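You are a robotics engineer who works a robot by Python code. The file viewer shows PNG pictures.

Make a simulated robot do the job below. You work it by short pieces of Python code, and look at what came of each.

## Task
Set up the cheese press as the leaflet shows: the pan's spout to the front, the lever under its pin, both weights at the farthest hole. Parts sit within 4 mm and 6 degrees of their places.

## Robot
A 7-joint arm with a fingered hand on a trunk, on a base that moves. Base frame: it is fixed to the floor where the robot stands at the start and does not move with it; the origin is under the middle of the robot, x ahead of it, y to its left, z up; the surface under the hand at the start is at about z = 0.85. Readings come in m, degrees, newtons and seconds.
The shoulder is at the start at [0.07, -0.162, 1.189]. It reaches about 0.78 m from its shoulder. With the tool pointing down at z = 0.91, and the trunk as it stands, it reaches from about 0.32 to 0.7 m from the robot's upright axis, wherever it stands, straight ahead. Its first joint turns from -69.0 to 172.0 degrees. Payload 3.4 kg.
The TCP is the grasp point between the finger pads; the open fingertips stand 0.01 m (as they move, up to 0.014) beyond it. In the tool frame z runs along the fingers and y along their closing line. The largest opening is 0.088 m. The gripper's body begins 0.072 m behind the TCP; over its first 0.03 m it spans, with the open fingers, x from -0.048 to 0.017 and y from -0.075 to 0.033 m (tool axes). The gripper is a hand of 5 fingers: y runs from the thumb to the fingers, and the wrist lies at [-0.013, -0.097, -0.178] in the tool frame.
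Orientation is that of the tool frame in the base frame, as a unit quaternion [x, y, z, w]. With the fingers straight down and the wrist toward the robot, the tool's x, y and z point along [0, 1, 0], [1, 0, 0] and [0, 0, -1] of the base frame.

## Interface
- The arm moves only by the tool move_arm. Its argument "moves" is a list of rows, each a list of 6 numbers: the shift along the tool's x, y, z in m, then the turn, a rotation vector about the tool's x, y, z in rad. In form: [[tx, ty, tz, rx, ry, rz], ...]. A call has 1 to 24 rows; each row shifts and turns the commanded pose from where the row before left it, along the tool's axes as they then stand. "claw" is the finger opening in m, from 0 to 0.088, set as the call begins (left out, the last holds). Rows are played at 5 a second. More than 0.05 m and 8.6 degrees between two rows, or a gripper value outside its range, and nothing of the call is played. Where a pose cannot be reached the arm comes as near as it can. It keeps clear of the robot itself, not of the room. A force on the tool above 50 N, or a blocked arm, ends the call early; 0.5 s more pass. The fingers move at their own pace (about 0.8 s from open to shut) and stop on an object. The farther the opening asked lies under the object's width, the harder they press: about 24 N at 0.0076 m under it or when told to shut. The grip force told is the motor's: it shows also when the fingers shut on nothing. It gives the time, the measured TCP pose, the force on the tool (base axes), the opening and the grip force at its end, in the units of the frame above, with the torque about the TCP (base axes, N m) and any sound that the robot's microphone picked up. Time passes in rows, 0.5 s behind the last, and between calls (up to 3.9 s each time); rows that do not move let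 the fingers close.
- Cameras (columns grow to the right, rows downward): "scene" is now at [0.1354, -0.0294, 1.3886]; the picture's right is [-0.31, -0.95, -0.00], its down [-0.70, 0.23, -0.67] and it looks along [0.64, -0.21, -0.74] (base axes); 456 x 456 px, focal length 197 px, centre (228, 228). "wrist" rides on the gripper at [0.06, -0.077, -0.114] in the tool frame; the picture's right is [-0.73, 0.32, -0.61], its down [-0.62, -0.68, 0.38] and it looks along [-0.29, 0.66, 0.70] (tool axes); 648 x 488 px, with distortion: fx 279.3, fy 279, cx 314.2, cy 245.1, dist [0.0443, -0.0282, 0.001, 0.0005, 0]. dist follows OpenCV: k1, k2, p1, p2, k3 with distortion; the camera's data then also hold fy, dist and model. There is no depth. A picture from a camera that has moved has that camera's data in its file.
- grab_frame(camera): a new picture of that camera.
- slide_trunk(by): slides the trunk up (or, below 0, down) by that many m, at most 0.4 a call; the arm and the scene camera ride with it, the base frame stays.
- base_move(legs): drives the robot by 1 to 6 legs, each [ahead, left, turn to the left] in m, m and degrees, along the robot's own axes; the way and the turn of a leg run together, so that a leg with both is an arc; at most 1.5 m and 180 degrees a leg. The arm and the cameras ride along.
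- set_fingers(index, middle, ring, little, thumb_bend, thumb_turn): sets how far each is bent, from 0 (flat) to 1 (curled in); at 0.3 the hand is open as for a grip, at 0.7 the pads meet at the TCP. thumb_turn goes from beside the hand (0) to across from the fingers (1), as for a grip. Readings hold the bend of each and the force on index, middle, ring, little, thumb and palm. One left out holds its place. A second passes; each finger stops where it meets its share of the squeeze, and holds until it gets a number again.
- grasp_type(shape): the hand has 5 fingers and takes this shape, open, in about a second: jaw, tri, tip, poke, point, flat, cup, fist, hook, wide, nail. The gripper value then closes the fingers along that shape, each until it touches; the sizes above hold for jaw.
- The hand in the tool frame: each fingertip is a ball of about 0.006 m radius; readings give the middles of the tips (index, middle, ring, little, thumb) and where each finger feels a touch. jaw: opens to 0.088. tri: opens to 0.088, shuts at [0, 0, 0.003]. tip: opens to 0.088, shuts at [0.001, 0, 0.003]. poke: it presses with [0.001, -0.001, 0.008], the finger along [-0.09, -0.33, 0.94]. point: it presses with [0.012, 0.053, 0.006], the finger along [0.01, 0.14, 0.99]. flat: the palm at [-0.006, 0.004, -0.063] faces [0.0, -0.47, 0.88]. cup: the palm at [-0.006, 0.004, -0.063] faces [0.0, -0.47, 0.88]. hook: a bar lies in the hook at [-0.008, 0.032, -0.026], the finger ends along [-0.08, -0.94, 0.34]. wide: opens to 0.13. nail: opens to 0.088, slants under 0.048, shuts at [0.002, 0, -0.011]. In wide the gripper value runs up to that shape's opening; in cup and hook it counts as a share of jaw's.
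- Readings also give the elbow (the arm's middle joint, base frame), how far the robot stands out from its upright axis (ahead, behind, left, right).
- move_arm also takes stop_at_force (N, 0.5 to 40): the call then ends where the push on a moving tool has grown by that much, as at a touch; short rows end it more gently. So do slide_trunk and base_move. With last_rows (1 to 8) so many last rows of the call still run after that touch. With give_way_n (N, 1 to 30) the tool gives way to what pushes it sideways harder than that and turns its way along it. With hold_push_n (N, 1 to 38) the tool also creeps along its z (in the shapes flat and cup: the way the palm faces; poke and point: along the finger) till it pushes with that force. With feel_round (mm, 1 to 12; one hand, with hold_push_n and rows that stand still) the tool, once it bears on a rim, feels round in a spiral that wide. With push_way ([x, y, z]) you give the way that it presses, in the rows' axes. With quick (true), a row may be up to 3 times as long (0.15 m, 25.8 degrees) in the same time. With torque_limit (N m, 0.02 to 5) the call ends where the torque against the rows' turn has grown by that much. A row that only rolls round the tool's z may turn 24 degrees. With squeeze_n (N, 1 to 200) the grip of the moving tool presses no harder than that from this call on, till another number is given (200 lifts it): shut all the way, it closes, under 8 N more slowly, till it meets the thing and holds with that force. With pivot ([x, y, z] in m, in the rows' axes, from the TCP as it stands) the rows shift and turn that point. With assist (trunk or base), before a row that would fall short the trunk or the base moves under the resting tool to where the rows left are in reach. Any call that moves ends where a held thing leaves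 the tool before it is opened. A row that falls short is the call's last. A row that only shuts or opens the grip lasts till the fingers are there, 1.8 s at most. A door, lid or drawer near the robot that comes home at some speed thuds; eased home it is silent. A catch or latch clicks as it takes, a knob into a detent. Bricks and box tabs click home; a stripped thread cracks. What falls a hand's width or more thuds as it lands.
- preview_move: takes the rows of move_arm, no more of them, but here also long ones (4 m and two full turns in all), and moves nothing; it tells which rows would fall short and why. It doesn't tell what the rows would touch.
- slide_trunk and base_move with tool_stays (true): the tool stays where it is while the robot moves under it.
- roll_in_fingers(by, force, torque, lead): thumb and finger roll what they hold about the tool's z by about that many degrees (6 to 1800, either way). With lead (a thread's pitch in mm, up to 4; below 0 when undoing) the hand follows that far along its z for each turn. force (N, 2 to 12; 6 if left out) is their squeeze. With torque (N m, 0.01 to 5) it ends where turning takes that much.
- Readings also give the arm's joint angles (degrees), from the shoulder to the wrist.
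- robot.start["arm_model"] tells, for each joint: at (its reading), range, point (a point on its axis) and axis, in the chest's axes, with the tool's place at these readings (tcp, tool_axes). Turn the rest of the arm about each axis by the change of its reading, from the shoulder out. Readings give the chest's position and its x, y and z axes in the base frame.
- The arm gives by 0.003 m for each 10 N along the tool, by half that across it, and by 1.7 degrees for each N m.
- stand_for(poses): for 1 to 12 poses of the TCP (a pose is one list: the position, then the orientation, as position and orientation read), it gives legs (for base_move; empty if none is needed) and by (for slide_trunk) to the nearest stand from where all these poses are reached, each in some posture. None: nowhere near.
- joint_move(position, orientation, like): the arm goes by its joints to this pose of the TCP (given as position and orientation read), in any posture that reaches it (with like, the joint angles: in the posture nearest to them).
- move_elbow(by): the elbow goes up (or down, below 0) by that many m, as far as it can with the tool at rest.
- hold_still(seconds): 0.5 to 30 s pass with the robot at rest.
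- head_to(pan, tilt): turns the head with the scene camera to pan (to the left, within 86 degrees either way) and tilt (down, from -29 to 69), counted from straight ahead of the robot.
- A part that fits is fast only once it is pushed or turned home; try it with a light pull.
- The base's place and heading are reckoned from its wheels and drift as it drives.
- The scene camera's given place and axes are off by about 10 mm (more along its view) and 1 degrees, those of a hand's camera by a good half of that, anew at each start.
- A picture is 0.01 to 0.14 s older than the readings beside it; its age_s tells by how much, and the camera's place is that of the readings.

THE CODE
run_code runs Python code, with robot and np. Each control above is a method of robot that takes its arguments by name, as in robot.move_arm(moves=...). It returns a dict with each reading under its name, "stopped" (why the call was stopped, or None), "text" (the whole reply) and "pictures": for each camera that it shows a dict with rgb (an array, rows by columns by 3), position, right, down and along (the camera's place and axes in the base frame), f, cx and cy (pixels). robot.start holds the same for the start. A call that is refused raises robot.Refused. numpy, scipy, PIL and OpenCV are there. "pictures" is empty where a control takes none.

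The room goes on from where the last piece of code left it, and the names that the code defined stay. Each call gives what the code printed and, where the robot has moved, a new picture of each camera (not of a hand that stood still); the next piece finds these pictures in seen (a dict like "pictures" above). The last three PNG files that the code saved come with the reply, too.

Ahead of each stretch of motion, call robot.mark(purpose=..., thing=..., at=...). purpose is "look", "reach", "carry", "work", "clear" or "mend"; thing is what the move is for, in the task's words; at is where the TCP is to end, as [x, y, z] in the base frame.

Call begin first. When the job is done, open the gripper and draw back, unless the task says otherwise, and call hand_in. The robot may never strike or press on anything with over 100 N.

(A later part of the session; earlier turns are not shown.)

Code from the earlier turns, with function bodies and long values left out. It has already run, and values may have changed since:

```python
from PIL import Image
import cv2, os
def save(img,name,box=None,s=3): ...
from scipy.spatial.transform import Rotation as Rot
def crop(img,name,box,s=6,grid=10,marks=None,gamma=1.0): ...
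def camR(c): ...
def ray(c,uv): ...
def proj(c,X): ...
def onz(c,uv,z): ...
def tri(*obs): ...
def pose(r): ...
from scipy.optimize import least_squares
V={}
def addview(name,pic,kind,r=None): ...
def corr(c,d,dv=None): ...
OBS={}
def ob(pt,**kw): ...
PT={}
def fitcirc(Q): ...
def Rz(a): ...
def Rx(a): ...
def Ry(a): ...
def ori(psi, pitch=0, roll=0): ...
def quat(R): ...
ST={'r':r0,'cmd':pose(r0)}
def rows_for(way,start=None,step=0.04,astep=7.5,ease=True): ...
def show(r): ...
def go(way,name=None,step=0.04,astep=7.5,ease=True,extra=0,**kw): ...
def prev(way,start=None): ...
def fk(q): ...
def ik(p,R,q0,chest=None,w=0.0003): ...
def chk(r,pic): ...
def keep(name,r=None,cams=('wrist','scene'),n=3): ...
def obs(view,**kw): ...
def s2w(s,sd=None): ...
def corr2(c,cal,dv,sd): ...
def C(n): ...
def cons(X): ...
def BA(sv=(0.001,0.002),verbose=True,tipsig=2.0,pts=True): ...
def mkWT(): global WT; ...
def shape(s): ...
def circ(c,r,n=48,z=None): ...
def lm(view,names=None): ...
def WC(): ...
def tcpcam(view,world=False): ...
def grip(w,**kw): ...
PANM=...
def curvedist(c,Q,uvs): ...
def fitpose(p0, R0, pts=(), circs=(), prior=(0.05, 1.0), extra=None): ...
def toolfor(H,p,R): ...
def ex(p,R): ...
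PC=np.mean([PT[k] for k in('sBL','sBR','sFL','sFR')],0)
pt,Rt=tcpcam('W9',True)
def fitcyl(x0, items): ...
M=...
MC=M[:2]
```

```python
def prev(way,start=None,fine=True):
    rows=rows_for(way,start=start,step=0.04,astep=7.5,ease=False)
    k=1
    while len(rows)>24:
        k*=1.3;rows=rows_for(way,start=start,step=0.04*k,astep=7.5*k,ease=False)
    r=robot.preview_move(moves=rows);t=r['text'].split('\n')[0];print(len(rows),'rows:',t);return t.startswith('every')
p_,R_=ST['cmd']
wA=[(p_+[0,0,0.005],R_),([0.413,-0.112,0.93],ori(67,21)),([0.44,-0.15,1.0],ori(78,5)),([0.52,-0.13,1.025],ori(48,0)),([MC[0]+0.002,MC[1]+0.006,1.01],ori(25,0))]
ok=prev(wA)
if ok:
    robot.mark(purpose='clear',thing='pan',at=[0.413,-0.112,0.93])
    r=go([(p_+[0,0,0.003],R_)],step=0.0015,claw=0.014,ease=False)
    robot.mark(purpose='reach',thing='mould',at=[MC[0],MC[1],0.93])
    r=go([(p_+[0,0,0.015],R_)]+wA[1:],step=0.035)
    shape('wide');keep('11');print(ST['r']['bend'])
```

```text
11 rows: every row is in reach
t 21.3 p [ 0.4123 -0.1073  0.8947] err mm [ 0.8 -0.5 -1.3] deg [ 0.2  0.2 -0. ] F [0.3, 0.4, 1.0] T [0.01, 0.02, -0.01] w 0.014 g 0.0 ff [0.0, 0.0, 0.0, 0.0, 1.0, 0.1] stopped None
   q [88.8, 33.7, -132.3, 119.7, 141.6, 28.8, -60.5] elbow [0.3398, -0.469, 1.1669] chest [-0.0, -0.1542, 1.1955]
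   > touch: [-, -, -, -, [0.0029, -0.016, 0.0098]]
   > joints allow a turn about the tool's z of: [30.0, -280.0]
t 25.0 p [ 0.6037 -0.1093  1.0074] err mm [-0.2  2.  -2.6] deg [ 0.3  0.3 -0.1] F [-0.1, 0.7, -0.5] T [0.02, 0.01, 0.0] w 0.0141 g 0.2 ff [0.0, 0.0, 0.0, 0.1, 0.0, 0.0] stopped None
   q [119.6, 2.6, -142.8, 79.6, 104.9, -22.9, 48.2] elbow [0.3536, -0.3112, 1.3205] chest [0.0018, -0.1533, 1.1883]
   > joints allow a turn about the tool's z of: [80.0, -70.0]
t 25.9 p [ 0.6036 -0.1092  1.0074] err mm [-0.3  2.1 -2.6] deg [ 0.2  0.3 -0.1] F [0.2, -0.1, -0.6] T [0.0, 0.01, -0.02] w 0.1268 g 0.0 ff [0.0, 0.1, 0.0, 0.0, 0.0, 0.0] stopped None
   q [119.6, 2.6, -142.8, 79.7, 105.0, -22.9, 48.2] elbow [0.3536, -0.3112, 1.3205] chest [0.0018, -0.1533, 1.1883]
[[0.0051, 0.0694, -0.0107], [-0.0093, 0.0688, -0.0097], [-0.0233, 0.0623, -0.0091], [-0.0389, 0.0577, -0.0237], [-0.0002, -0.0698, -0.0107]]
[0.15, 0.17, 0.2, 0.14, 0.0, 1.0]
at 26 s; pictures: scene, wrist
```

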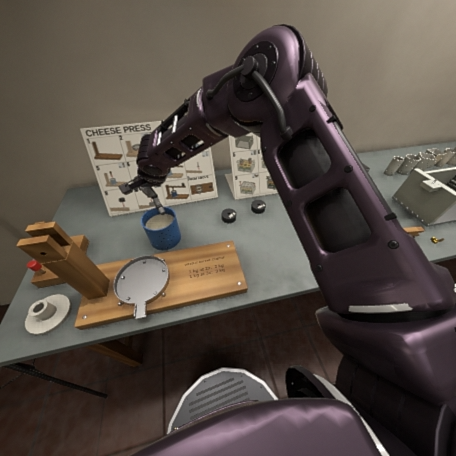

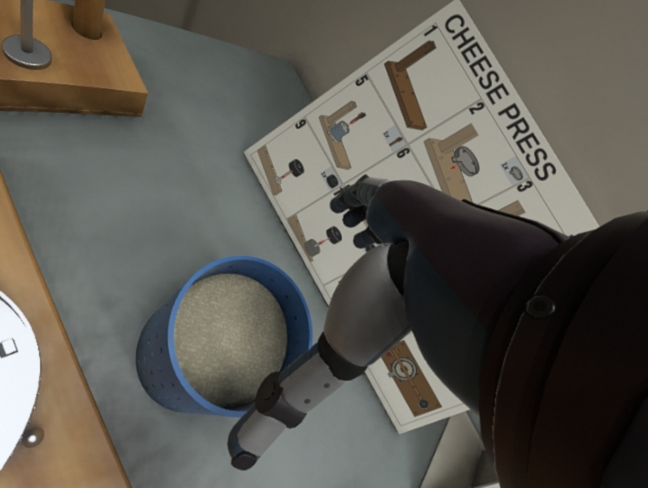

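```python
m=np.r_[proj(C('W11'),circ([M[0],M[1],M[3]],M[2])),proj(C('W11'),circ([M[0],M[1],0.8525],M[2])),proj(C('W11'),circ(PC,0.069,96,z=0.8985)),lm('W11')]
crop(V['W11']['rgb'],'a.png',(0,240,330,488),s=4.5,gamma=0.8,marks=m)
# rectified leaflet
def rect(view,o,ex,ey,w,h,s=3000):
    gx,gy=np.meshgrid(np.arange(int(w*s))/s,np.arange(int(h*s))/s)
    X=o+gx[...,None]*ex+gy[...,None]*ey;uv=proj(C(view),X.reshape(-1,3)).reshape(*gx.shape,2).astype(np.float32)
    return cv2.remap(V[view]['rgb'],uv[...,0],uv[...,1],cv2.INTER_CUBIC)
LTR=tri((C('W1'),(364,183.5)),(C('S0'),(244,112.5)))[0];print(LTR)
ex_=(LTR-PT['lfTL']);Lw=np.linalg.norm(ex_);ex_/=Lw;ey_=PT['lfBL']-PT['lfTL'];Lh=np.linalg.norm(ey_);ey_/=Lh
Image.fromarray(rect('W11',PT['lfTL'],ex_,ey_,Lw,Lh,3500)).save('b.png')
sp=np.array([PANM[k] for k in('spLo','spLi','spRo','spRi')])@Rz(174).T+np.r_[PC[:2],0.8805]
crop(V['S11']['rgb'],'c.png',(90,230,200,325),s=11,marks=np.r_[proj(C('S11'),circ(PC,0.069,z=0.8985)),proj(C('S11'),sp),lm('S11')])
```

```text
[ 0.896  -0.3581  1.1159]
at 26 s; pictures: a.png, b.png, c.png
```

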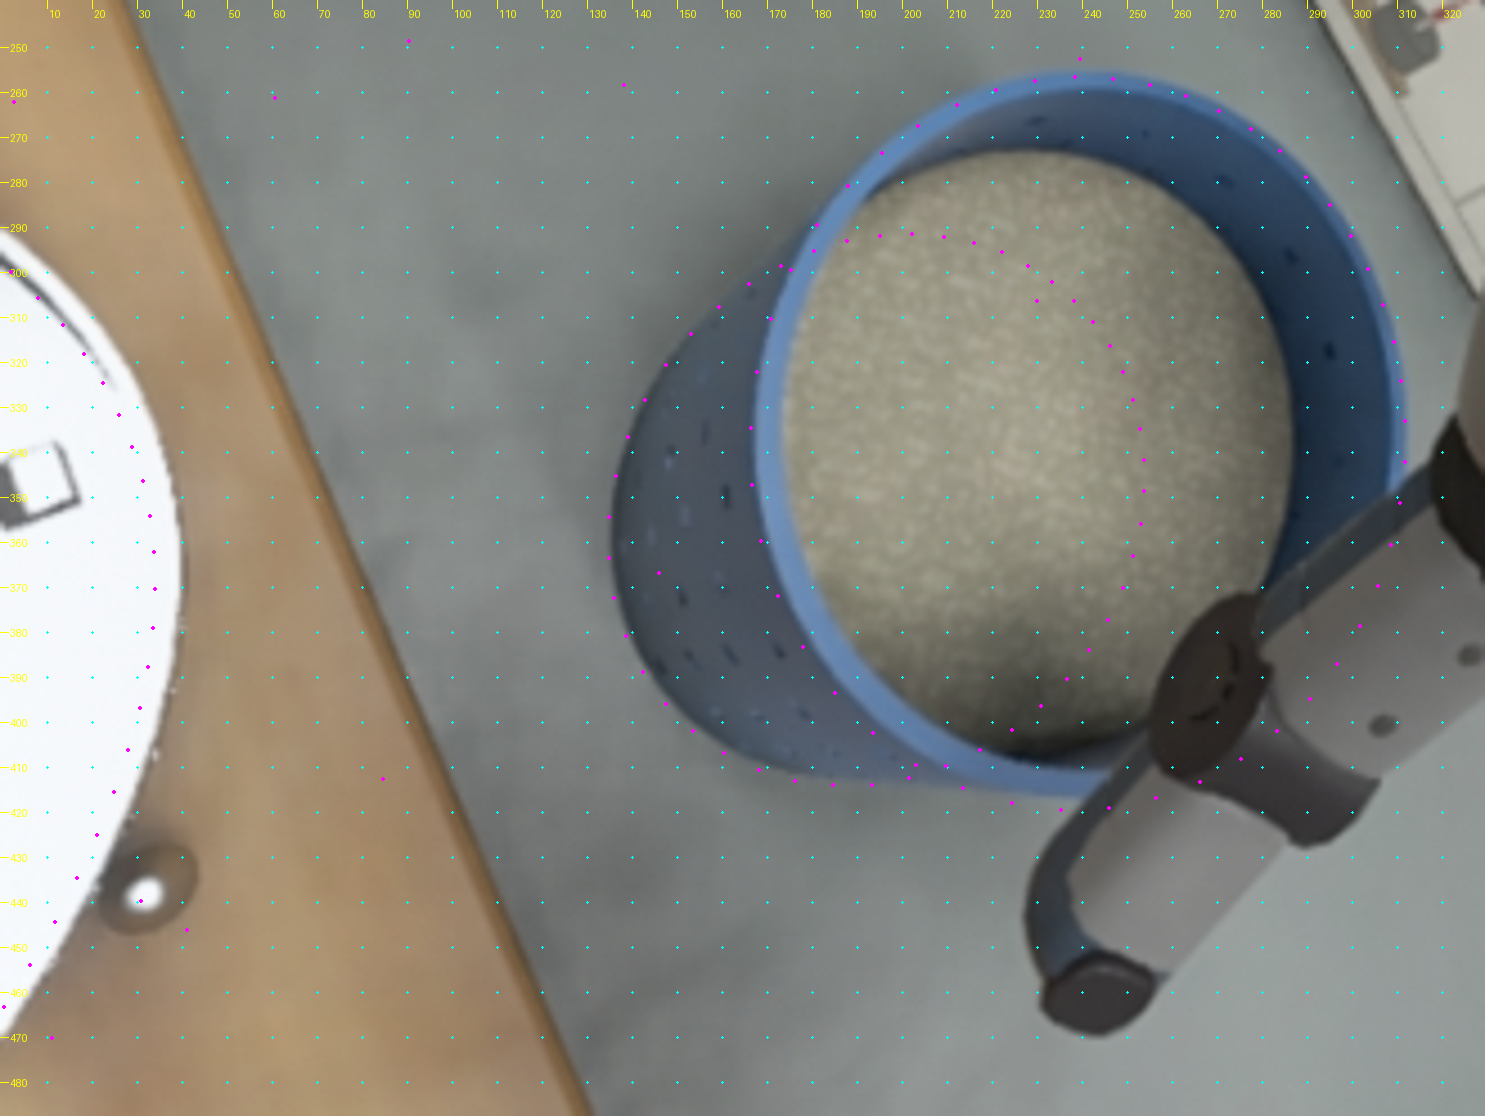

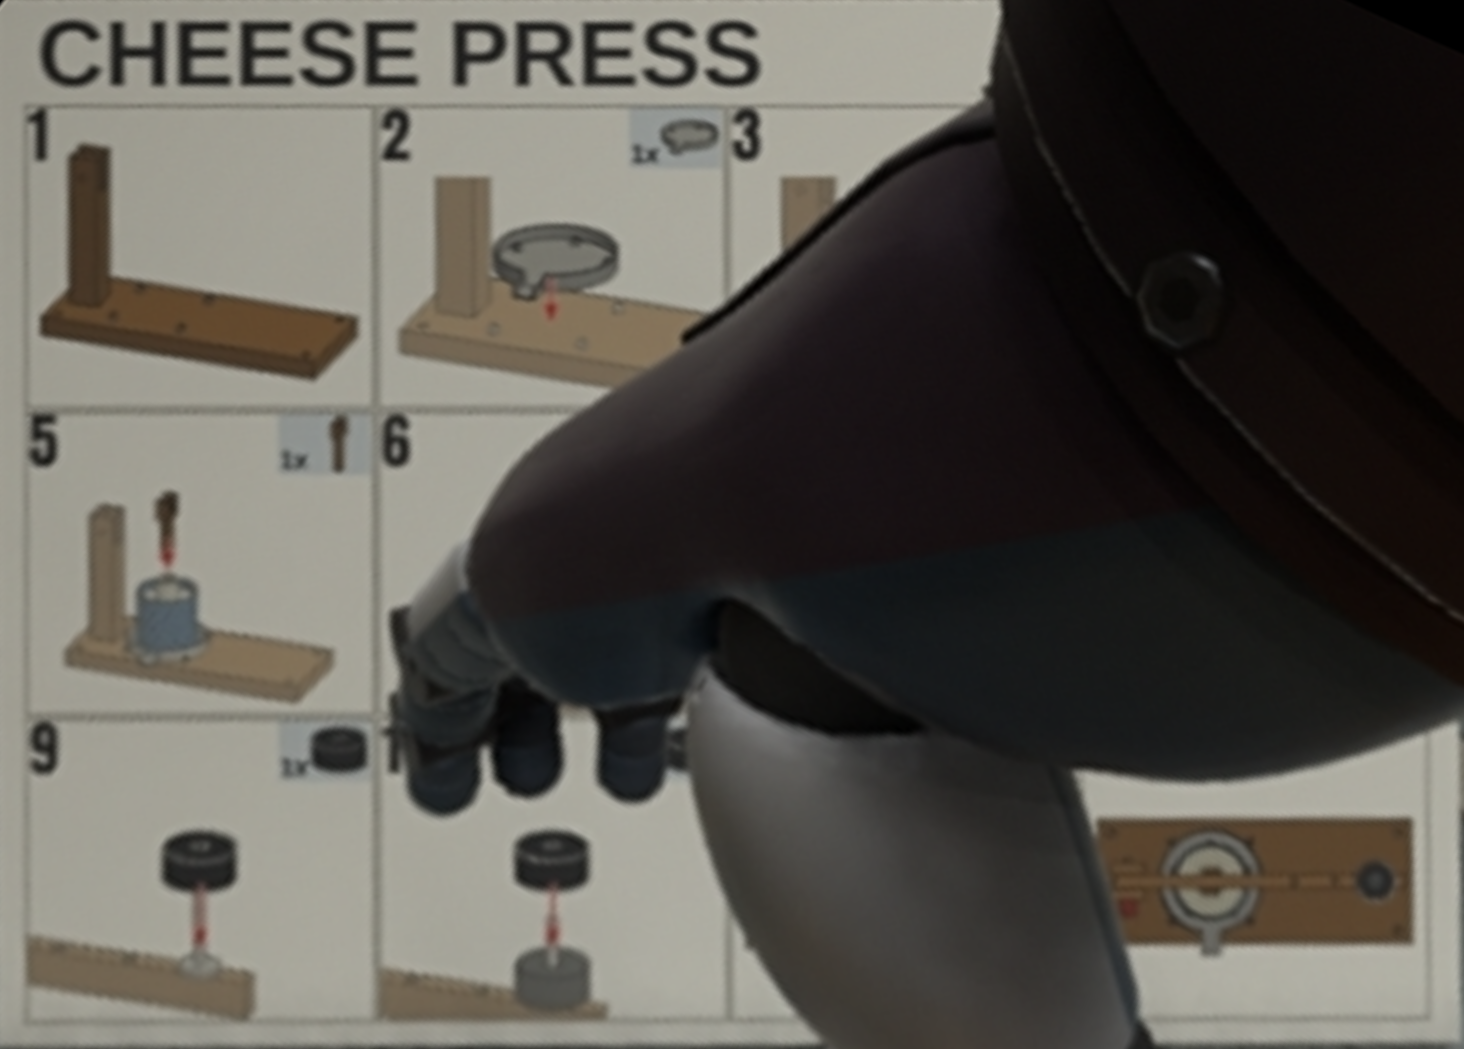

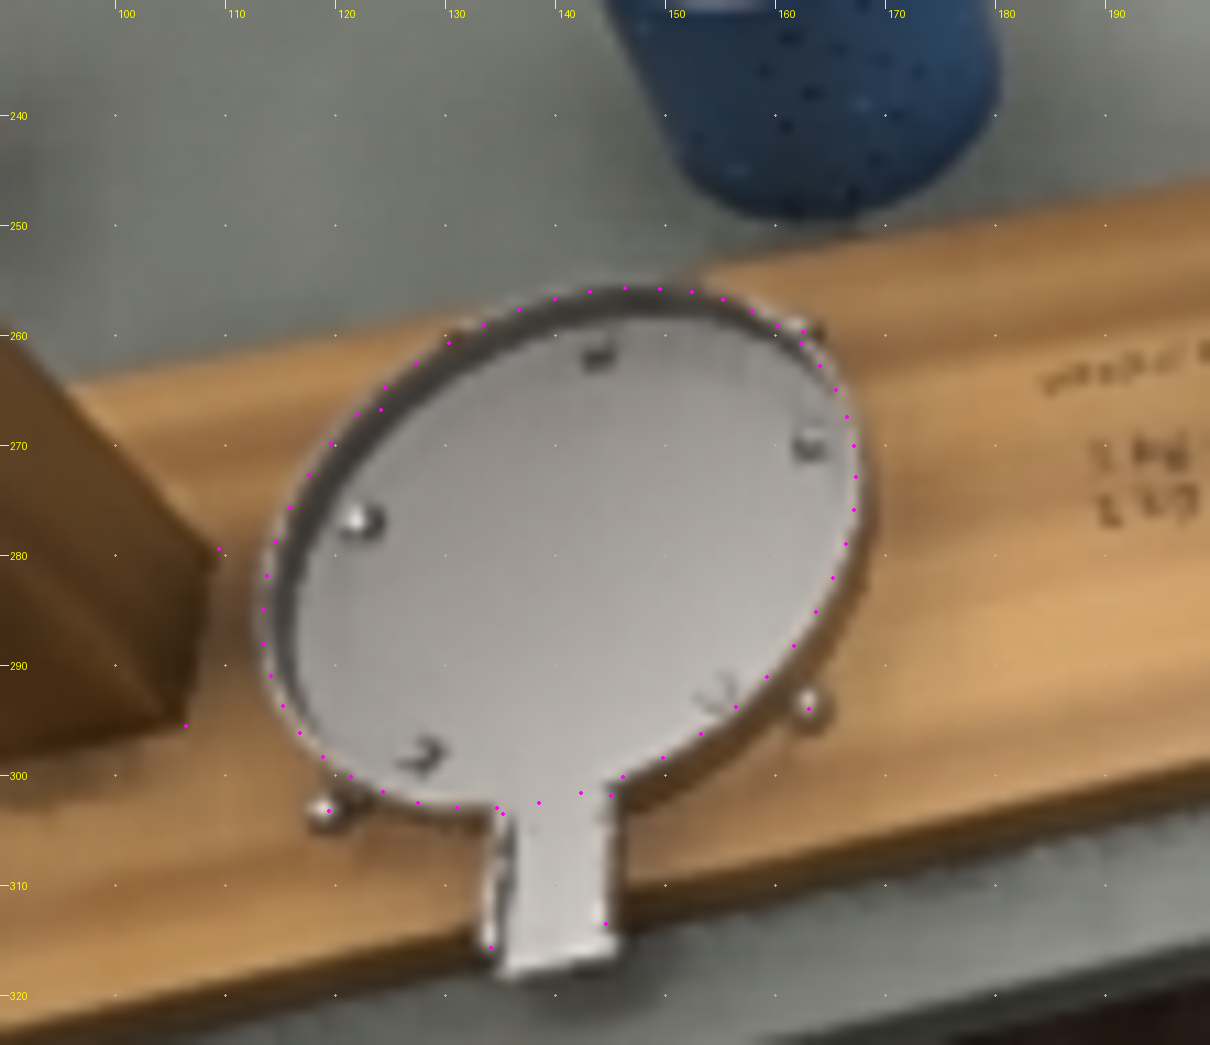

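```python
obs('W11',sBR=(31.3,438),lfBL=(243.5,150.5),lfTL=(459,0.0))
del OBS['lfTL']['W11']
Rm_=ori(25,0);MC=np.array([0.6021,-0.1168])
pm=np.r_[MC,0.927]+Rm_[:,0]*0.006
pt,Rt=tcpcam('W11');print(pt,ST['cmd'][0])
ST['cmd']=(np.array([0.6036,-0.1096,1.0078]),Rm_)
r=go([(pm+[0,0,0.04],Rm_),(pm,Rm_)],step=0.02,stop_at_force=6)
if not r['stopped']:
    r=grip(0.085);keep('12')
```

```text
[ 0.604  -0.1097  1.0088] [ 0.6039 -0.1113  1.01  ]
t 30.2 p [ 0.5982 -0.1112  0.9317] err mm [-1.4  0.2  4.7] deg [-0.1  0.3  0.2] F [-0.8, -1.8, 2.0] T [-0.03, 0.1, 0.04] w 0.1299 g 0.0 ff [0.0, 0.0, 0.0, 0.0, 2.9, 0.0] stopped stopped in row 6: the force on the tool changed by as much as was asked; the commanded pose now lies on the row's line, as far along as the tool got
   q [105.0, 7.5, -133.6, 79.0, 76.1, -28.2, 64.0] elbow [0.3734, -0.3338, 1.2554] chest [0.0018, -0.1542, 1.1903]
   > touch: [-, -, -, -, [0.0006, -0.0508, -0.0179]]
   > joints allow a turn about the tool's z of: [90.0, -10.0]
   > stopped in row 6: the force on the tool changed by as much as was asked; the commanded pose now lies on the row's line, as far along as the tool got
at 30 s; pictures: scene, wrist
```

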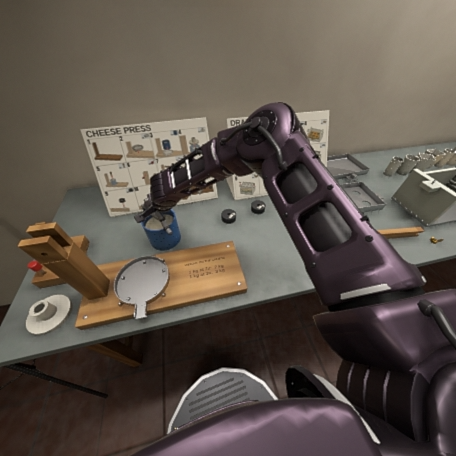

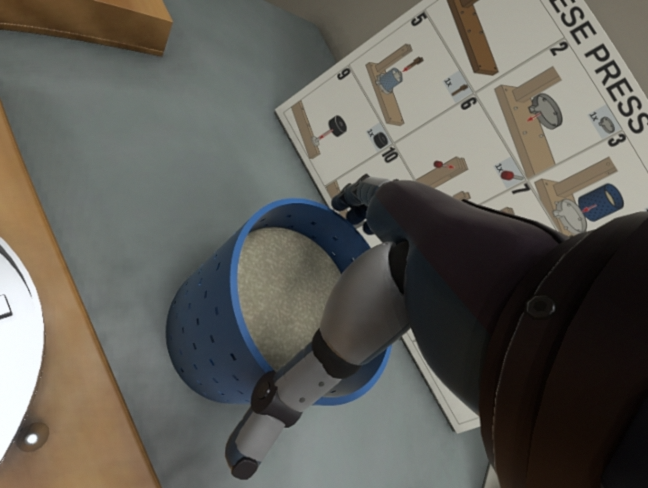

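```python
keep('12a')
r=go([([0.5992,-0.1114,0.9385],Rm_)],step=0.01)
r=grip(0.08);keep('12')
```

```text
t 30.9 p [ 0.601  -0.1127  0.9374] err mm [ 1.8 -1.3 -1.1] deg [-0.2 -0.  -0.3] F [0.2, 0.8, -0.3] T [-0.01, 0.02, 0.0] w 0.1298 g 0.0 ff [0.1, 0.0, 0.0, 0.0, 0.0, 0.1] stopped None
   q [104.8, 8.3, -131.7, 79.1, 75.2, -30.1, 63.7] elbow [0.3743, -0.3368, 1.2515] chest [0.0008, -0.1534, 1.191]
   > joints allow a turn about the tool's z of: [90.0, -10.0]
t 32.3 p [ 0.601  -0.1125  0.9399] err mm [ 1.8 -1.1  1.4] deg [-0.1 -0.2 -0.3] F [0.7, 0.5, 2.2] T [0.06, -0.07, -0.01] w 0.1047 g 5.0 ff [5.0, 0.6, 0.9, 0.0, 4.6, 0.1] stopped None
   q [104.9, 8.4, -131.7, 79.2, 75.2, -30.1, 63.7] elbow [0.3714, -0.3395, 1.2506] chest [0.0004, -0.1534, 1.191]
   > mean force: [0.38, 0.16, 1.76]
   > touch: [[0.0062, 0.0482, -0.0114], [-0.0105, 0.0493, 0.0009], [-0.0214, 0.0447, 0.0003], -, [0.0003, -0.0545, -0.0111]]
   > joints allow a turn about the tool's z of: [90.0, -10.0]
   tips [[0.0052, 0.0538, 0.0], [-0.0091, 0.0543, 0.0014], [-0.0226, 0.0494, -0.0001], [-0.0354, 0.0445, -0.0143], [0.0001, -0.0632, -0.0062]] [0.28, 0.28, 0.31, 0.35, 0.0, 1.0]
at 32 s; pictures: scene, wrist
```

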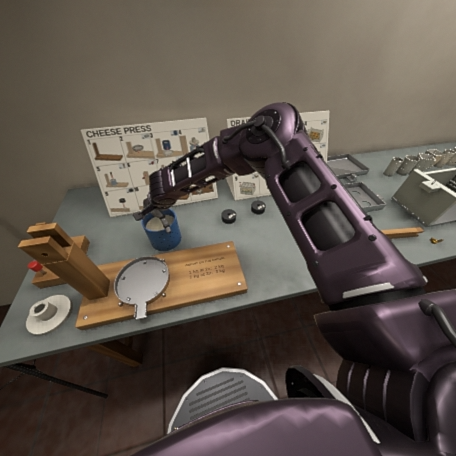

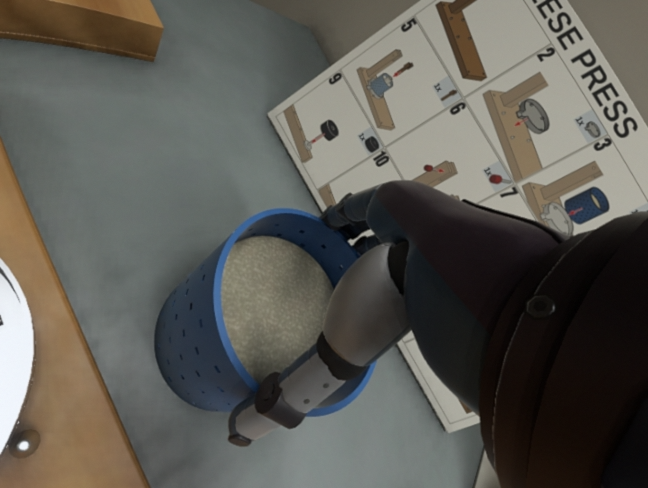

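```python
robot.mark(purpose='mend',thing='mould',at=[0.594,-0.114,0.939])
p_=ST['cmd'][0]
r=go([(p_,Rm_),(p_-Rm_[:,1]*0.0065,Rm_)],step=0.004,claw=0.124)
print(r['fingertips'],r['bend'])
r=grip(0.0);keep('13')
```

```text
t 33.2 p [ 0.5954 -0.1154  0.938 ] err mm [ 2.1 -1.3 -0.5] deg [-0.2 -0.1 -0.3] F [-0.3, -0.2, -0.3] T [-0.02, 0.03, -0.01] w 0.1272 g 0.0 ff [0.0, 0.1, 0.0, 0.0, 0.0, 0.1] stopped None
   q [102.9, 10.7, -128.0, 81.2, 70.8, -33.2, 64.7] elbow [0.374, -0.3489, 1.2451] chest [0.0016, -0.1529, 1.1941]
   > joints allow a turn about the tool's z of: [90.0, -10.0]
[[0.0049, 0.069, -0.0117], [-0.0088, 0.0681, -0.0099], [-0.0232, 0.0655, -0.0097], [-0.0371, 0.0618, -0.0283], [-0.0001, -0.0693, -0.0111]] [0.14, 0.18, 0.17, 0.05, 0.0, 1.0]
t 35.0 p [ 0.5947 -0.1152  0.9392] err mm [ 1.4 -1.1  0.7] deg [ 0.  -0.2 -0.1] F [-0.1, -1.7, 4.4] T [0.01, 0.06, 0.15] w 0.0986 g 24.3 ff [16.7, 8.5, 4.2, 0.0, 30.1, 0.0] stopped None
   q [103.0, 10.8, -128.0, 81.1, 71.4, -33.2, 63.9] elbow [0.3728, -0.3522, 1.2429] chest [0.0011, -0.1532, 1.1942]
   > mean force: [0.71, 0.01, 1.25]
   > touch: [[0.0051, 0.051, -0.0106], [-0.0098, 0.052, 0.0018], [-0.0216, 0.0479, -0.0046], -, [0.0011, -0.0517, -0.0112]]
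   > joints allow a turn about the tool's z of: [90.0, -10.0]
   tips [[0.0054, 0.0568, -0.0013], [-0.011, 0.0549, 0.0017], [-0.0223, 0.0523, -0.0012], [-0.0355, 0.0474, -0.0146], [0.0018, -0.0558, -0.0023]] [0.27, 0.26, 0.29, 0.32, 0.11, 0.97]
at 35 s; pictures: scene, wrist
```

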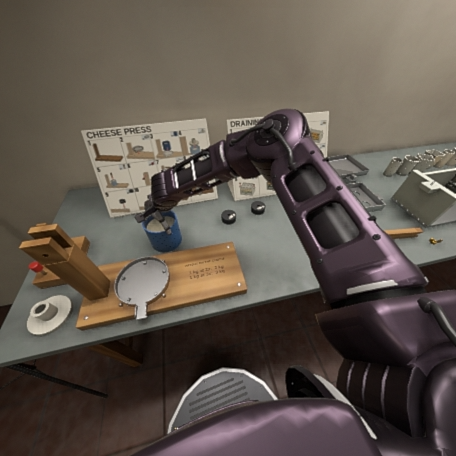

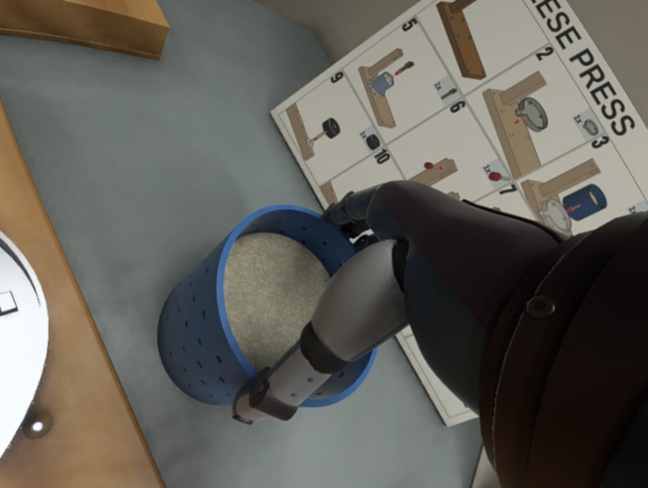

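```python
robot.mark(purpose='carry',thing='mould',at=[0.439,-0.038,0.97])
p_=ST['cmd'][0]
r=go([(p_+[0,0,0.066],Rm_)],'14',step=0.015,extra=2)
print(r['fingertips'])
```

```text
t 36.6 p [ 0.5945 -0.1158  1.0026] err mm [ 1.2 -1.7 -1.9] deg [-0.2 -0.  -0.3] F [-0.6, 0.8, -6.5] T [0.03, 0.03, 0.0] w 0.0944 g 24.3 ff [17.1, 10.1, 6.0, 0.0, 32.1, 0.0] stopped None
   q [108.4, 14.2, -120.6, 83.5, 79.7, -40.9, 55.3] elbow [0.3671, -0.3652, 1.2735] chest [0.0027, -0.1539, 1.1887]
   > mean force: [0.03, -0.17, -6.28]
   > touch: [[0.006, 0.0513, -0.0094], [-0.0097, 0.0529, 0.0007], [-0.0222, 0.0493, -0.0027], -, [0.0009, -0.0508, -0.0081]]
   > joints allow a turn about the tool's z of: [90.0, -70.0]
[[0.0057, 0.0563, -0.0011], [-0.0087, 0.0566, 0.0012], [-0.0233, 0.0514, 0.0006], [-0.0356, 0.0458, -0.0148], [-0.0007, -0.0555, -0.0013]]
at 37 s; pictures: scene, wrist
```

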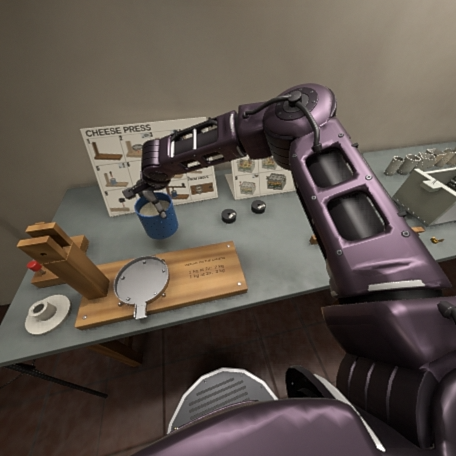

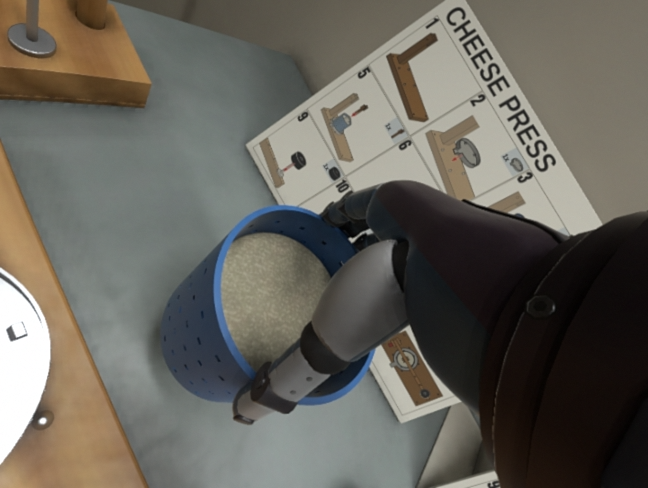

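```python
def snap(view,uvs,nrm,half=4,ch=None,pol=0):
    # move points along normals to the strongest edge
    img=V[view]['rgb'].astype(np.float32)
    g=cv2.GaussianBlur(img,(0,0),0.6);out=[]
    for u,n in zip(uvs,nrm):
        t=np.arange(-half,half+.01,0.25);tt=np.array([-n[1],n[0]])
        prof=0
        for k in(-1,0,1):
            xy=(u+t[:,None]*n+k*tt).astype(np.float32);prof=prof+cv2.remap(g,xy[:,0][None],xy[:,1][None],cv2.INTER_CUBIC)[0]/3
        if ch is not None:
            d=np.gradient(prof@np.array(ch));d=np.abs(d) if pol==0 else d*pol
        else: d=np.linalg.norm(np.gradient(prof,axis=0),axis=1)
        d=np.convolve(d,np.ones(3)/3,'same');i=np.argmax(d);out.append(u+t[i]*n)
    return np.array(out)
def snapcirc(view,c,Q,sel,**kw):
    P2=proj(c,Q);T=np.roll(P2,-1,0)-np.roll(P2,1,0);N=np.c_[T[:,1],-T[:,0]];N/=np.linalg.norm(N,axis=1)[:,None]
    N*=np.sign(((P2-P2.mean(0))*N).sum(1))[:,None]
    k=[i for i in range(len(P2)) if sel(P2[i])];return snap(view,P2[k],N[k],**kw)
blue=(-1,0,1)
def mouldfit(view,c,p,R,half=5,rr=0.0518,h=0.098):
    for it in range(2):
        top=snapcirc(view,c,circ([0,0,h],rr,60)@R.T+p,lambda u:(u[1]<245 and 228<u[0]<315) or (u[1]>380 and 300<u[0]<372),ch=blue,pol=-1,half=half)
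        top2=snapcirc(view,c,circ([0,0,h],rr,60)@R.T+p,lambda u:(260<u[1]<360 and u[0]<250),ch=(1,1,1),pol=-1,half=3)
        bot=snapcirc(view,c,circ([0,0,0],rr,60)@R.T+p,lambda u:(u[0]<195 and u[1]>305),ch=blue,pol=-1,half=half+3)
        p,R=fitpose(p,R,(),[(c,rr,h,top,0.5),(c,rr,h,top2,0.7),(c,rr,0,bot,0.7)],prior=(0.05,0.2));half=3
    crop(V[view]['rgb'],'a.png',(140,190,400,430),s=5,gamma=0.8,marks=np.r_[top,top2,bot,proj(c,circ([0,0,0],rr,20)@R.T+p)])
    return p,R
pt,Rt=tcpcam('W14',True)
pm_,Rm2=mouldfit('W14',C('W14'),pt+Rt@np.array([-0.005,0.002,0.089]),np.eye(3))
print(pm_,Rm2[:,2],Rt.T@(pm_-pt),Rt.T@Rm2[:,2])
```

```text
res [-1.8 -2.1 -2.  -1.3 -1.1  0.6  0.4  1.3  2.8  3.8  4.1  4.4  4.1  2.9  1.1  0.6 -0.6 -0.9 -1.4 -1.9 -4.5 -3.3 -2.5 -2.7 -2.6 -2.8 -2.9  4.8 -1.6 -0.2 -0.6
 -0.3 -0.3 -1.   0.5  0.2 -1.2  0.6 -0.8 -0.5 -0.9]
sd [0.0001 0.0003 0.0002 0.003  0.0015 0.0655]
res [-2.3 -1.3 -1.3 -2.3 -1.3 -0.9 -0.4  0.6  1.6  2.5  3.5  5.   5.6  5.5  3.9  1.7  0.1 -0.6 -0.3 -1.5 -2.1 -3.7 -3.3 -2.1 -2.1 -2.  -1.9 -2.5 -2.4 -0.4 -0.5
 -0.1  0.1  0.1  0.   0.3  0.2 -4.9  0.  -0.4 -0.2 -1. ]
sd [0.0002 0.0003 0.0002 0.0031 0.0028 0.1079]
[ 0.6008 -0.1177  0.9148] [-0.0011  0.0056  1.    ] [-0.0043  0.0028  0.0888] [ 0.0036  0.0038 -1.    ]
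at 37 s; pictures: a.png
```

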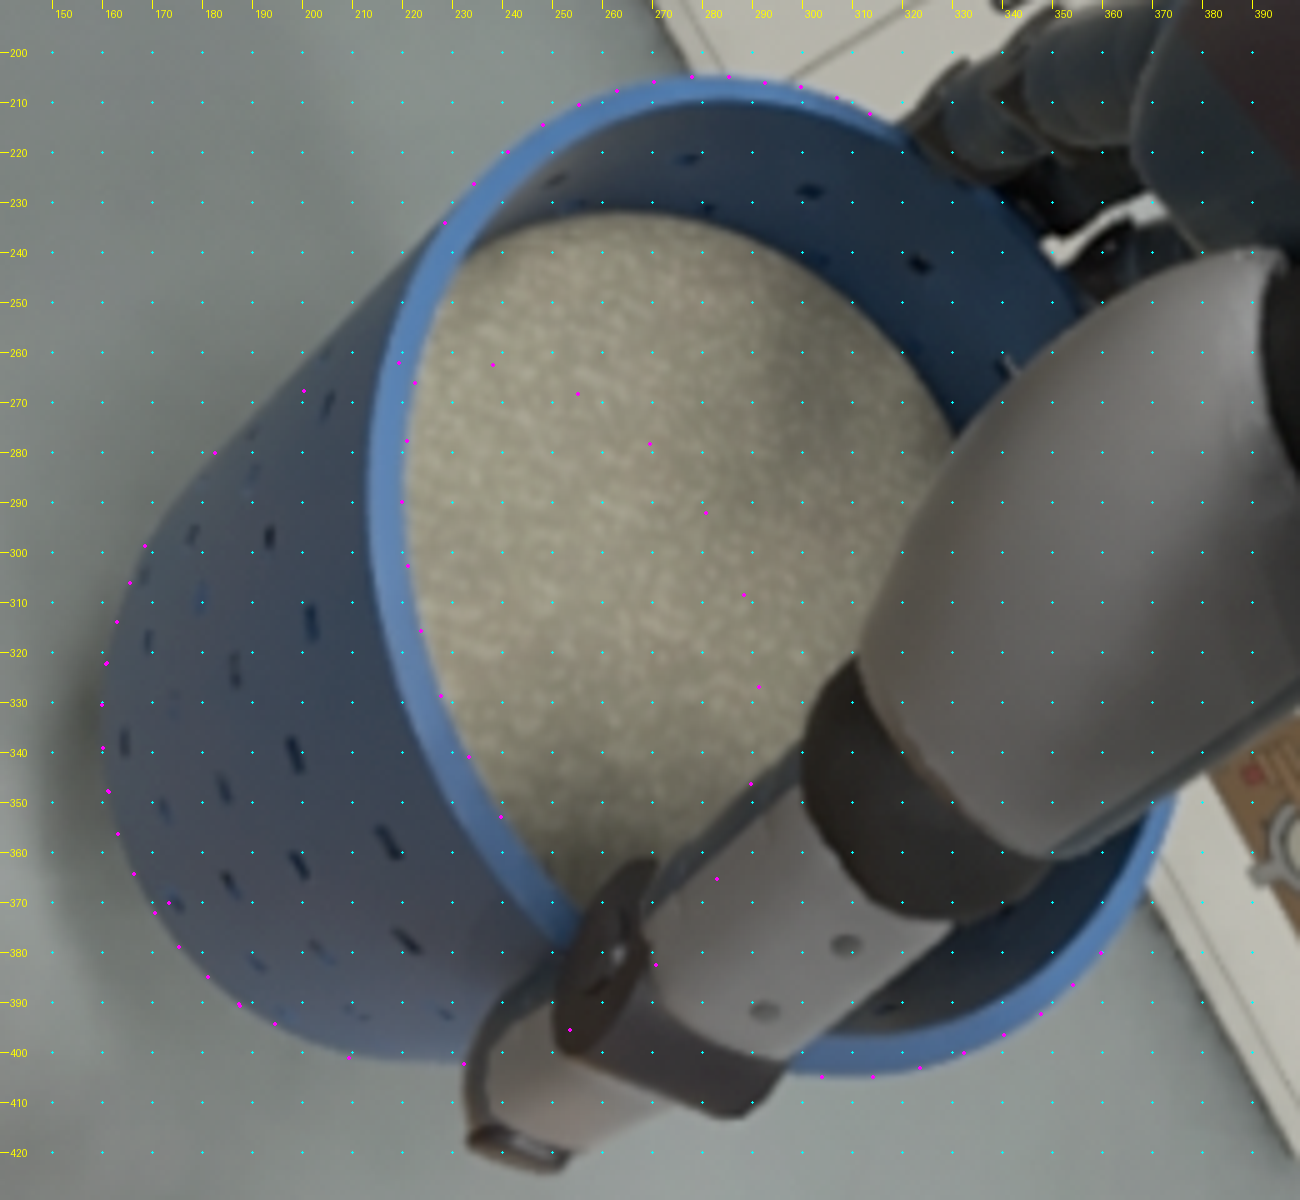

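```python
def mouldfit(view,c,p,R,half=5,rr=0.0515,h=0.098,botsel=lambda u:(u[0]<195 and u[1]>305)):
    for it in range(3):
        top=snapcirc(view,c,circ([0,0,h],rr,60)@R.T+p,lambda u:(u[1]<245 and 228<u[0]<315) or (u[1]>380 and 300<u[0]<372),ch=blue,pol=-1,half=half)
        top2=snapcirc(view,c,circ([0,0,h],rr,60)@R.T+p,lambda u:(260<u[1]<360 and u[0]<250),ch=(-0.3,0,1),pol=-1,half=half)
        bot=snapcirc(view,c,circ([0,0,0],rr,60)@R.T+p,botsel,ch=blue,pol=-1,half=half+1)
        import io,contextlib
        with contextlib.redirect_stdout(io.StringIO() if it<2 else __import__('sys').stdout):
            p,R=fitpose(p,R,(),[(c,rr,h,top,0.5),(c,rr,h,top2,0.7),(c,rr,0,bot,0.7)],prior=(0.05,0.2))
        half=3
    crop(V[view]['rgb'],'a.png',(140,190,400,430),s=5,gamma=0.8,marks=np.r_[top,top2,bot,proj(c,circ([0,0,0],rr,20)@R.T+p)])
    return p,R
for v in('W13','W14'):
  for rr in (0.0515,0.052):
    pt,Rt=tcpcam(v,True)
    pm_,Rm2=mouldfit(v,C(v),pt+Rt@np.array([-0.005,0.001,0.087]),np.eye(3),rr=rr)
    print(v,rr,pm_,Rm2[:,2],Rt.T@(pm_-pt),Rt.T@Rm2[:,2])
```

```text
res [ 0.1  0.6  0.1 -0.4  0.1 -0.9 -0.5  0.  -0.  -0.1 -0.1  0.9  0.4 -0.3  0.2  0.2  0.2 -0.4  0.6 -0.4  0.1 -0.1 -0.1 -0.1 -0.1 -0.  -0.4  0.   0.  -0.5 -0.5
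  1.2  0.1  0.1  0.4  0.1 -0.3 -0.7  0.3 -0.1  0.3 -0.5]
sd [0.0002 0.0003 0.0002 0.0031 0.0024 0.0668]
W13 0.0515 [ 0.5975 -0.1177  0.8516] [0.0001 0.0043 1.    ] [-0.0031  0.0005  0.0868] [ 0.002   0.0036 -1.    ]
res [ 0.4  0.4 -0.1 -0.6  0.4 -0.6 -0.1 -0.1  0.3 -0.2 -0.2  0.3  0.8 -0.8  0.7  0.7  0.1  0.1 -0.4  0.  -0.5 -0.1 -0.4 -0.4 -0.  -0.   0.   0.   0.1 -0.6 -0.6
  1.1  0.1  0.4  0.1 -0.3  0.  -1.   0.4  0.   0.4 -0. ]
sd [0.0002 0.0002 0.0003 0.0029 0.002  0.0724]
W13 0.052 [ 0.5983 -0.1179  0.8506] [0.0016 0.0048 1.    ] [-0.0036  0.0011  0.0879] [ 0.0018  0.0051 -1.    ]
res [ 0.4  0.4 -0.2 -0.3 -0.4  1.   0.3 -0.5 -0.2 -0.5  0.2 -0.6  0.4 -0.8  0.  -0.2  0.1  0.2 -0.1  0.1  0.3  0.2  0.1 -0.  -0.1 -0.1  0.3 -0.5  0.2  0.2 -0.2
 -0.6  0.5  0.1  0.5 -0.2  0.2 -0.2  0.2]
sd [0.0001 0.0003 0.0002 0.0033 0.0017 0.0762]
W14 0.0515 [ 0.6007 -0.1176  0.915 ] [-0.0226  0.0098  0.9997] [-0.0042  0.0028  0.0886] [ 0.0164 -0.014  -0.9998]
res [ 0.7 -0.3  0.2  0.2 -0.3  0.6  0.1  0.1 -0.4 -0.5  0.  -0.5  0.7  0.3 -0.6 -0.6 -0.6  0.5 -0.   0.3  0.3  0.2 -0.1 -0.1  0.2 -0.1 -0.1 -0.3 -0.3  0.4 -0.3
  0.4  0.1 -0.6  0.5 -0.5  0.2  0.6  0.2]
sd [0.0003 0.0003 0.0004 0.005  0.0029 0.1987]
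W14 0.052 [ 0.6016 -0.1176  0.9138] [-0.0213  0.0085  0.9997] [-0.0046  0.0035  0.0899] [ 0.0146 -0.0134 -0.9998]
at 37 s; pictures: a.png
```

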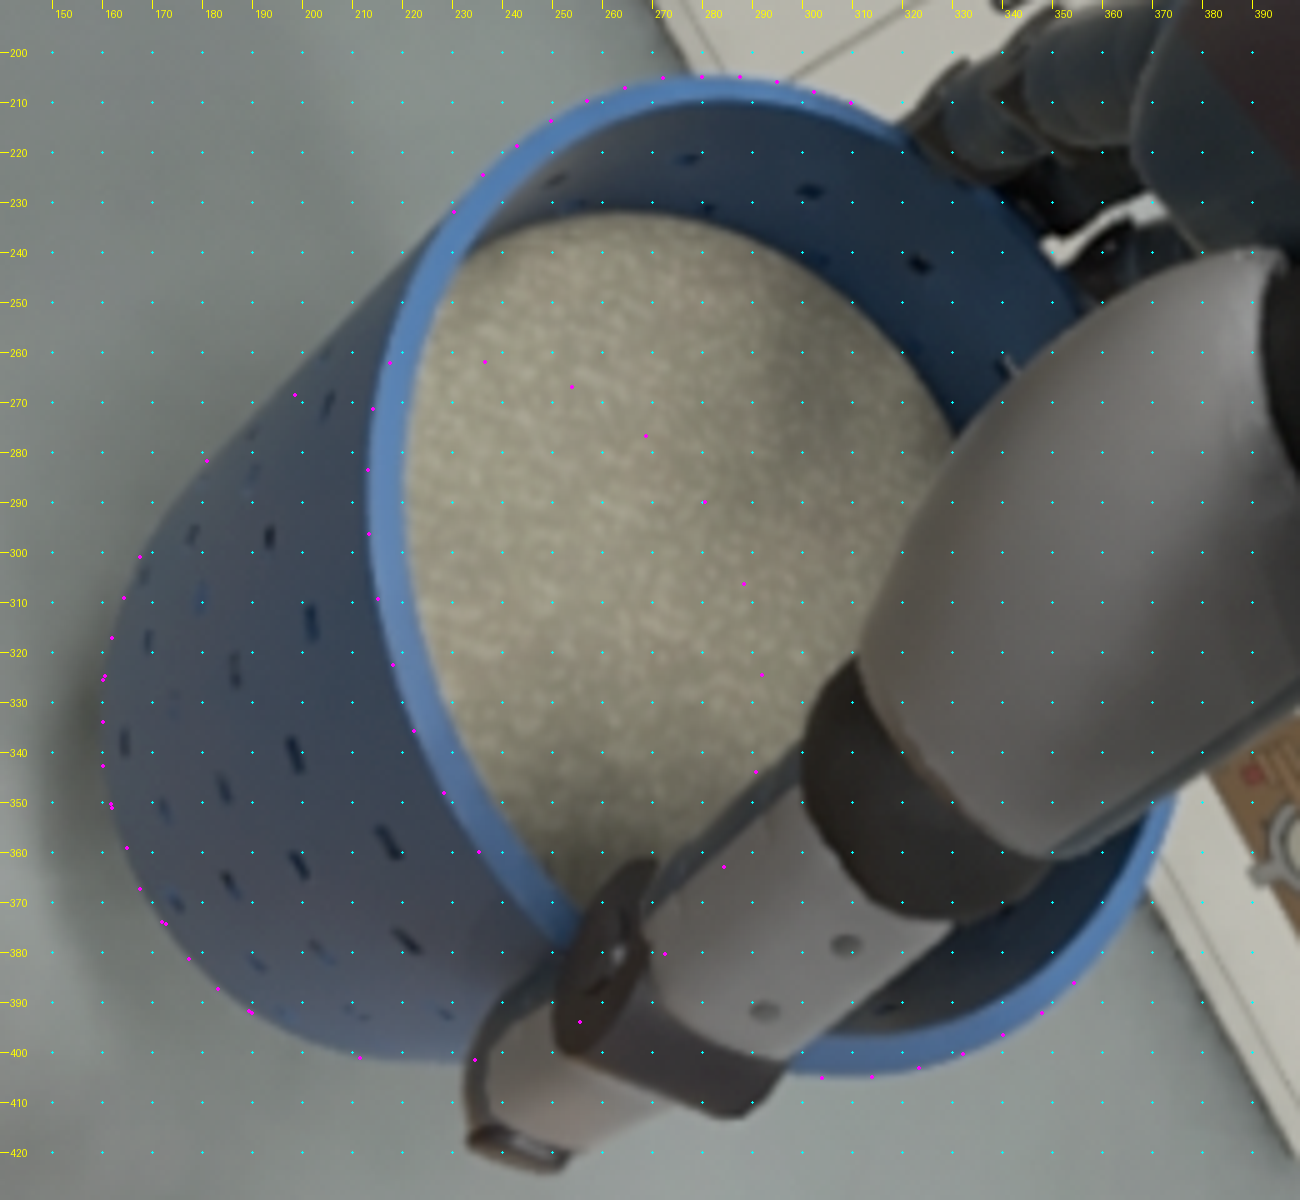

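```python
MH=(np.array([-0.0041,0.0026,0.0882]),np.array([0.0164,-0.014,-0.9998]))
pt,Rt=tcpcam('W14');ST['cmd']=(np.array([0.5945,-0.1153,1.003]),Rt)
def align(a,b):
    a=a/np.linalg.norm(a);b=b/np.linalg.norm(b);v=np.cross(a,b);s=np.linalg.norm(v)
    return Rot.from_rotvec(v/max(s,1e-12)*np.arctan2(s,a@b)).as_matrix()
RT=align(Rm_@MH[1],np.array([0,0,1.]))@Rm_
PANC=np.array([0.4421,-0.0438])
pT=np.r_[PANC,0.8835]-RT@MH[0];print(pT)
way=[([0.55,-0.095,1.008],RT),(pT+[0.012,-0.006,0.033],RT),(pT+[0,0,0.018],RT)]
if prev(way+[(pT,RT)]):
    r=go(way,'15',step=0.022);print(r['fingertips'])
```

```text
[ 0.4397 -0.042   0.9718]
5 rows: every row is in reach
t 39.0 p [ 0.439  -0.0411  0.9909] err mm [-0.7  0.9  1.1] deg [-0.1 -0.3  0.1] F [0.5, -0.6, -6.0] T [0.04, 0.02, 0.0] w 0.0943 g 24.0 ff [17.9, 9.5, 5.8, 0.0, 31.7, 0.0] stopped None
   q [110.1, 7.9, -115.0, 113.3, 59.4, -58.0, 94.8] elbow [0.3637, -0.3311, 1.285] chest [0.0006, -0.151, 1.1898]
   > touch: [[0.007, 0.051, -0.009], [-0.0096, 0.0524, 0.001], [-0.0217, 0.0486, -0.0021], -, [-0.0001, -0.0505, -0.0081]]
   > joints allow a turn about the tool's z of: [80.0, -40.0]
[[0.005, 0.0562, -0.0013], [-0.0087, 0.0566, 0.0012], [-0.0233, 0.0514, 0.0006], [-0.0356, 0.0458, -0.0148], [-0.0007, -0.0555, -0.0013]]
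at 39 s; pictures: scene, wrist
```

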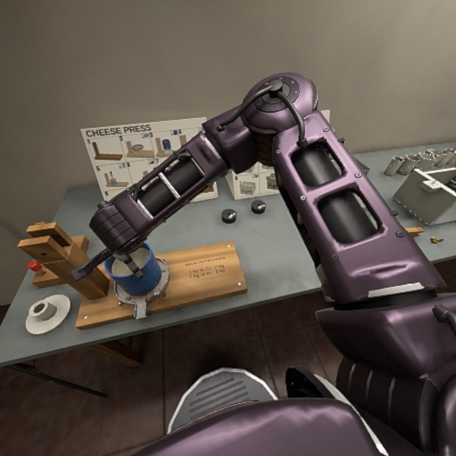

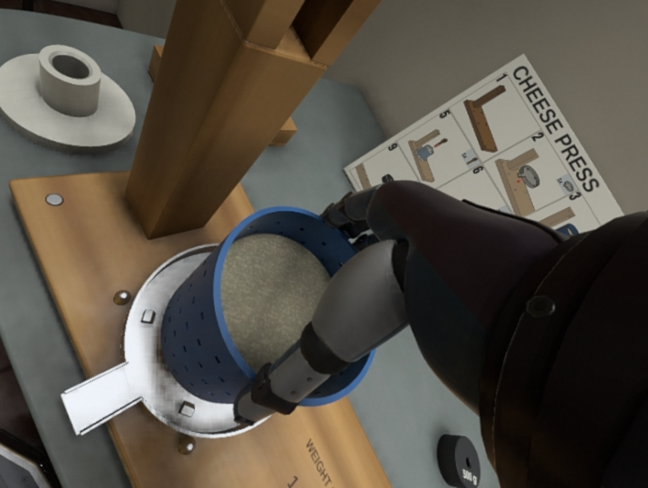

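```python
pm2=np.array(list(PANM.values()))@Rz(174).T+np.r_[PANC,0.8805]
m=np.r_[lm('W15'),proj(C('W15'),pm2),proj(C('W15'),circ(np.r_[PANC,0.8985],0.069))]
crop(V['W15']['rgb'],'b.png',(50,230,280,470),s=5.5,gamma=1.0,marks=m)
crop(V['W15']['rgb'],'c.png',(0,0,380,250),s=4,gamma=0.8,marks=m)
pt,Rt=tcpcam('W15',True)
pm_,Rm2=mouldfit('W15',C('W15'),pt+Rt@MH[0],align(np.array([0,0,1.]),Rt@MH[1]),rr=0.0513)
print(pt,pm_,Rm2[:,2],Rt.T@(pm_-pt),Rt.T@Rm2[:,2])
```

```text
res [ 0.5  0.5  0.5  0.1 -0.4  0.6 -0.4  0.6 -0.4 -0.9 -0.3 -0.3  0.7 -0.3 -0.4  0.1  0.1 -0.5 -0.4  0.1  0.2  0.2  0.2  0.2 -0.2  0.2  0.2 -0.2 -0.4 -0.1 -0.5
 -0.5 -0.2  0.1  0.4  0.8  1.1 -0.3 -0.4  0.3]
sd [0.0002 0.0003 0.0003 0.0038 0.0019 0.1996]
[ 0.4412 -0.0414  0.991 ] [ 0.4438 -0.0443  0.9027] [-0.007   0.0074  0.9999] [-0.0049  0.0022  0.0883] [ 0.0231 -0.015  -0.9996]
at 39 s; pictures: b.png, c.png, a.png
```

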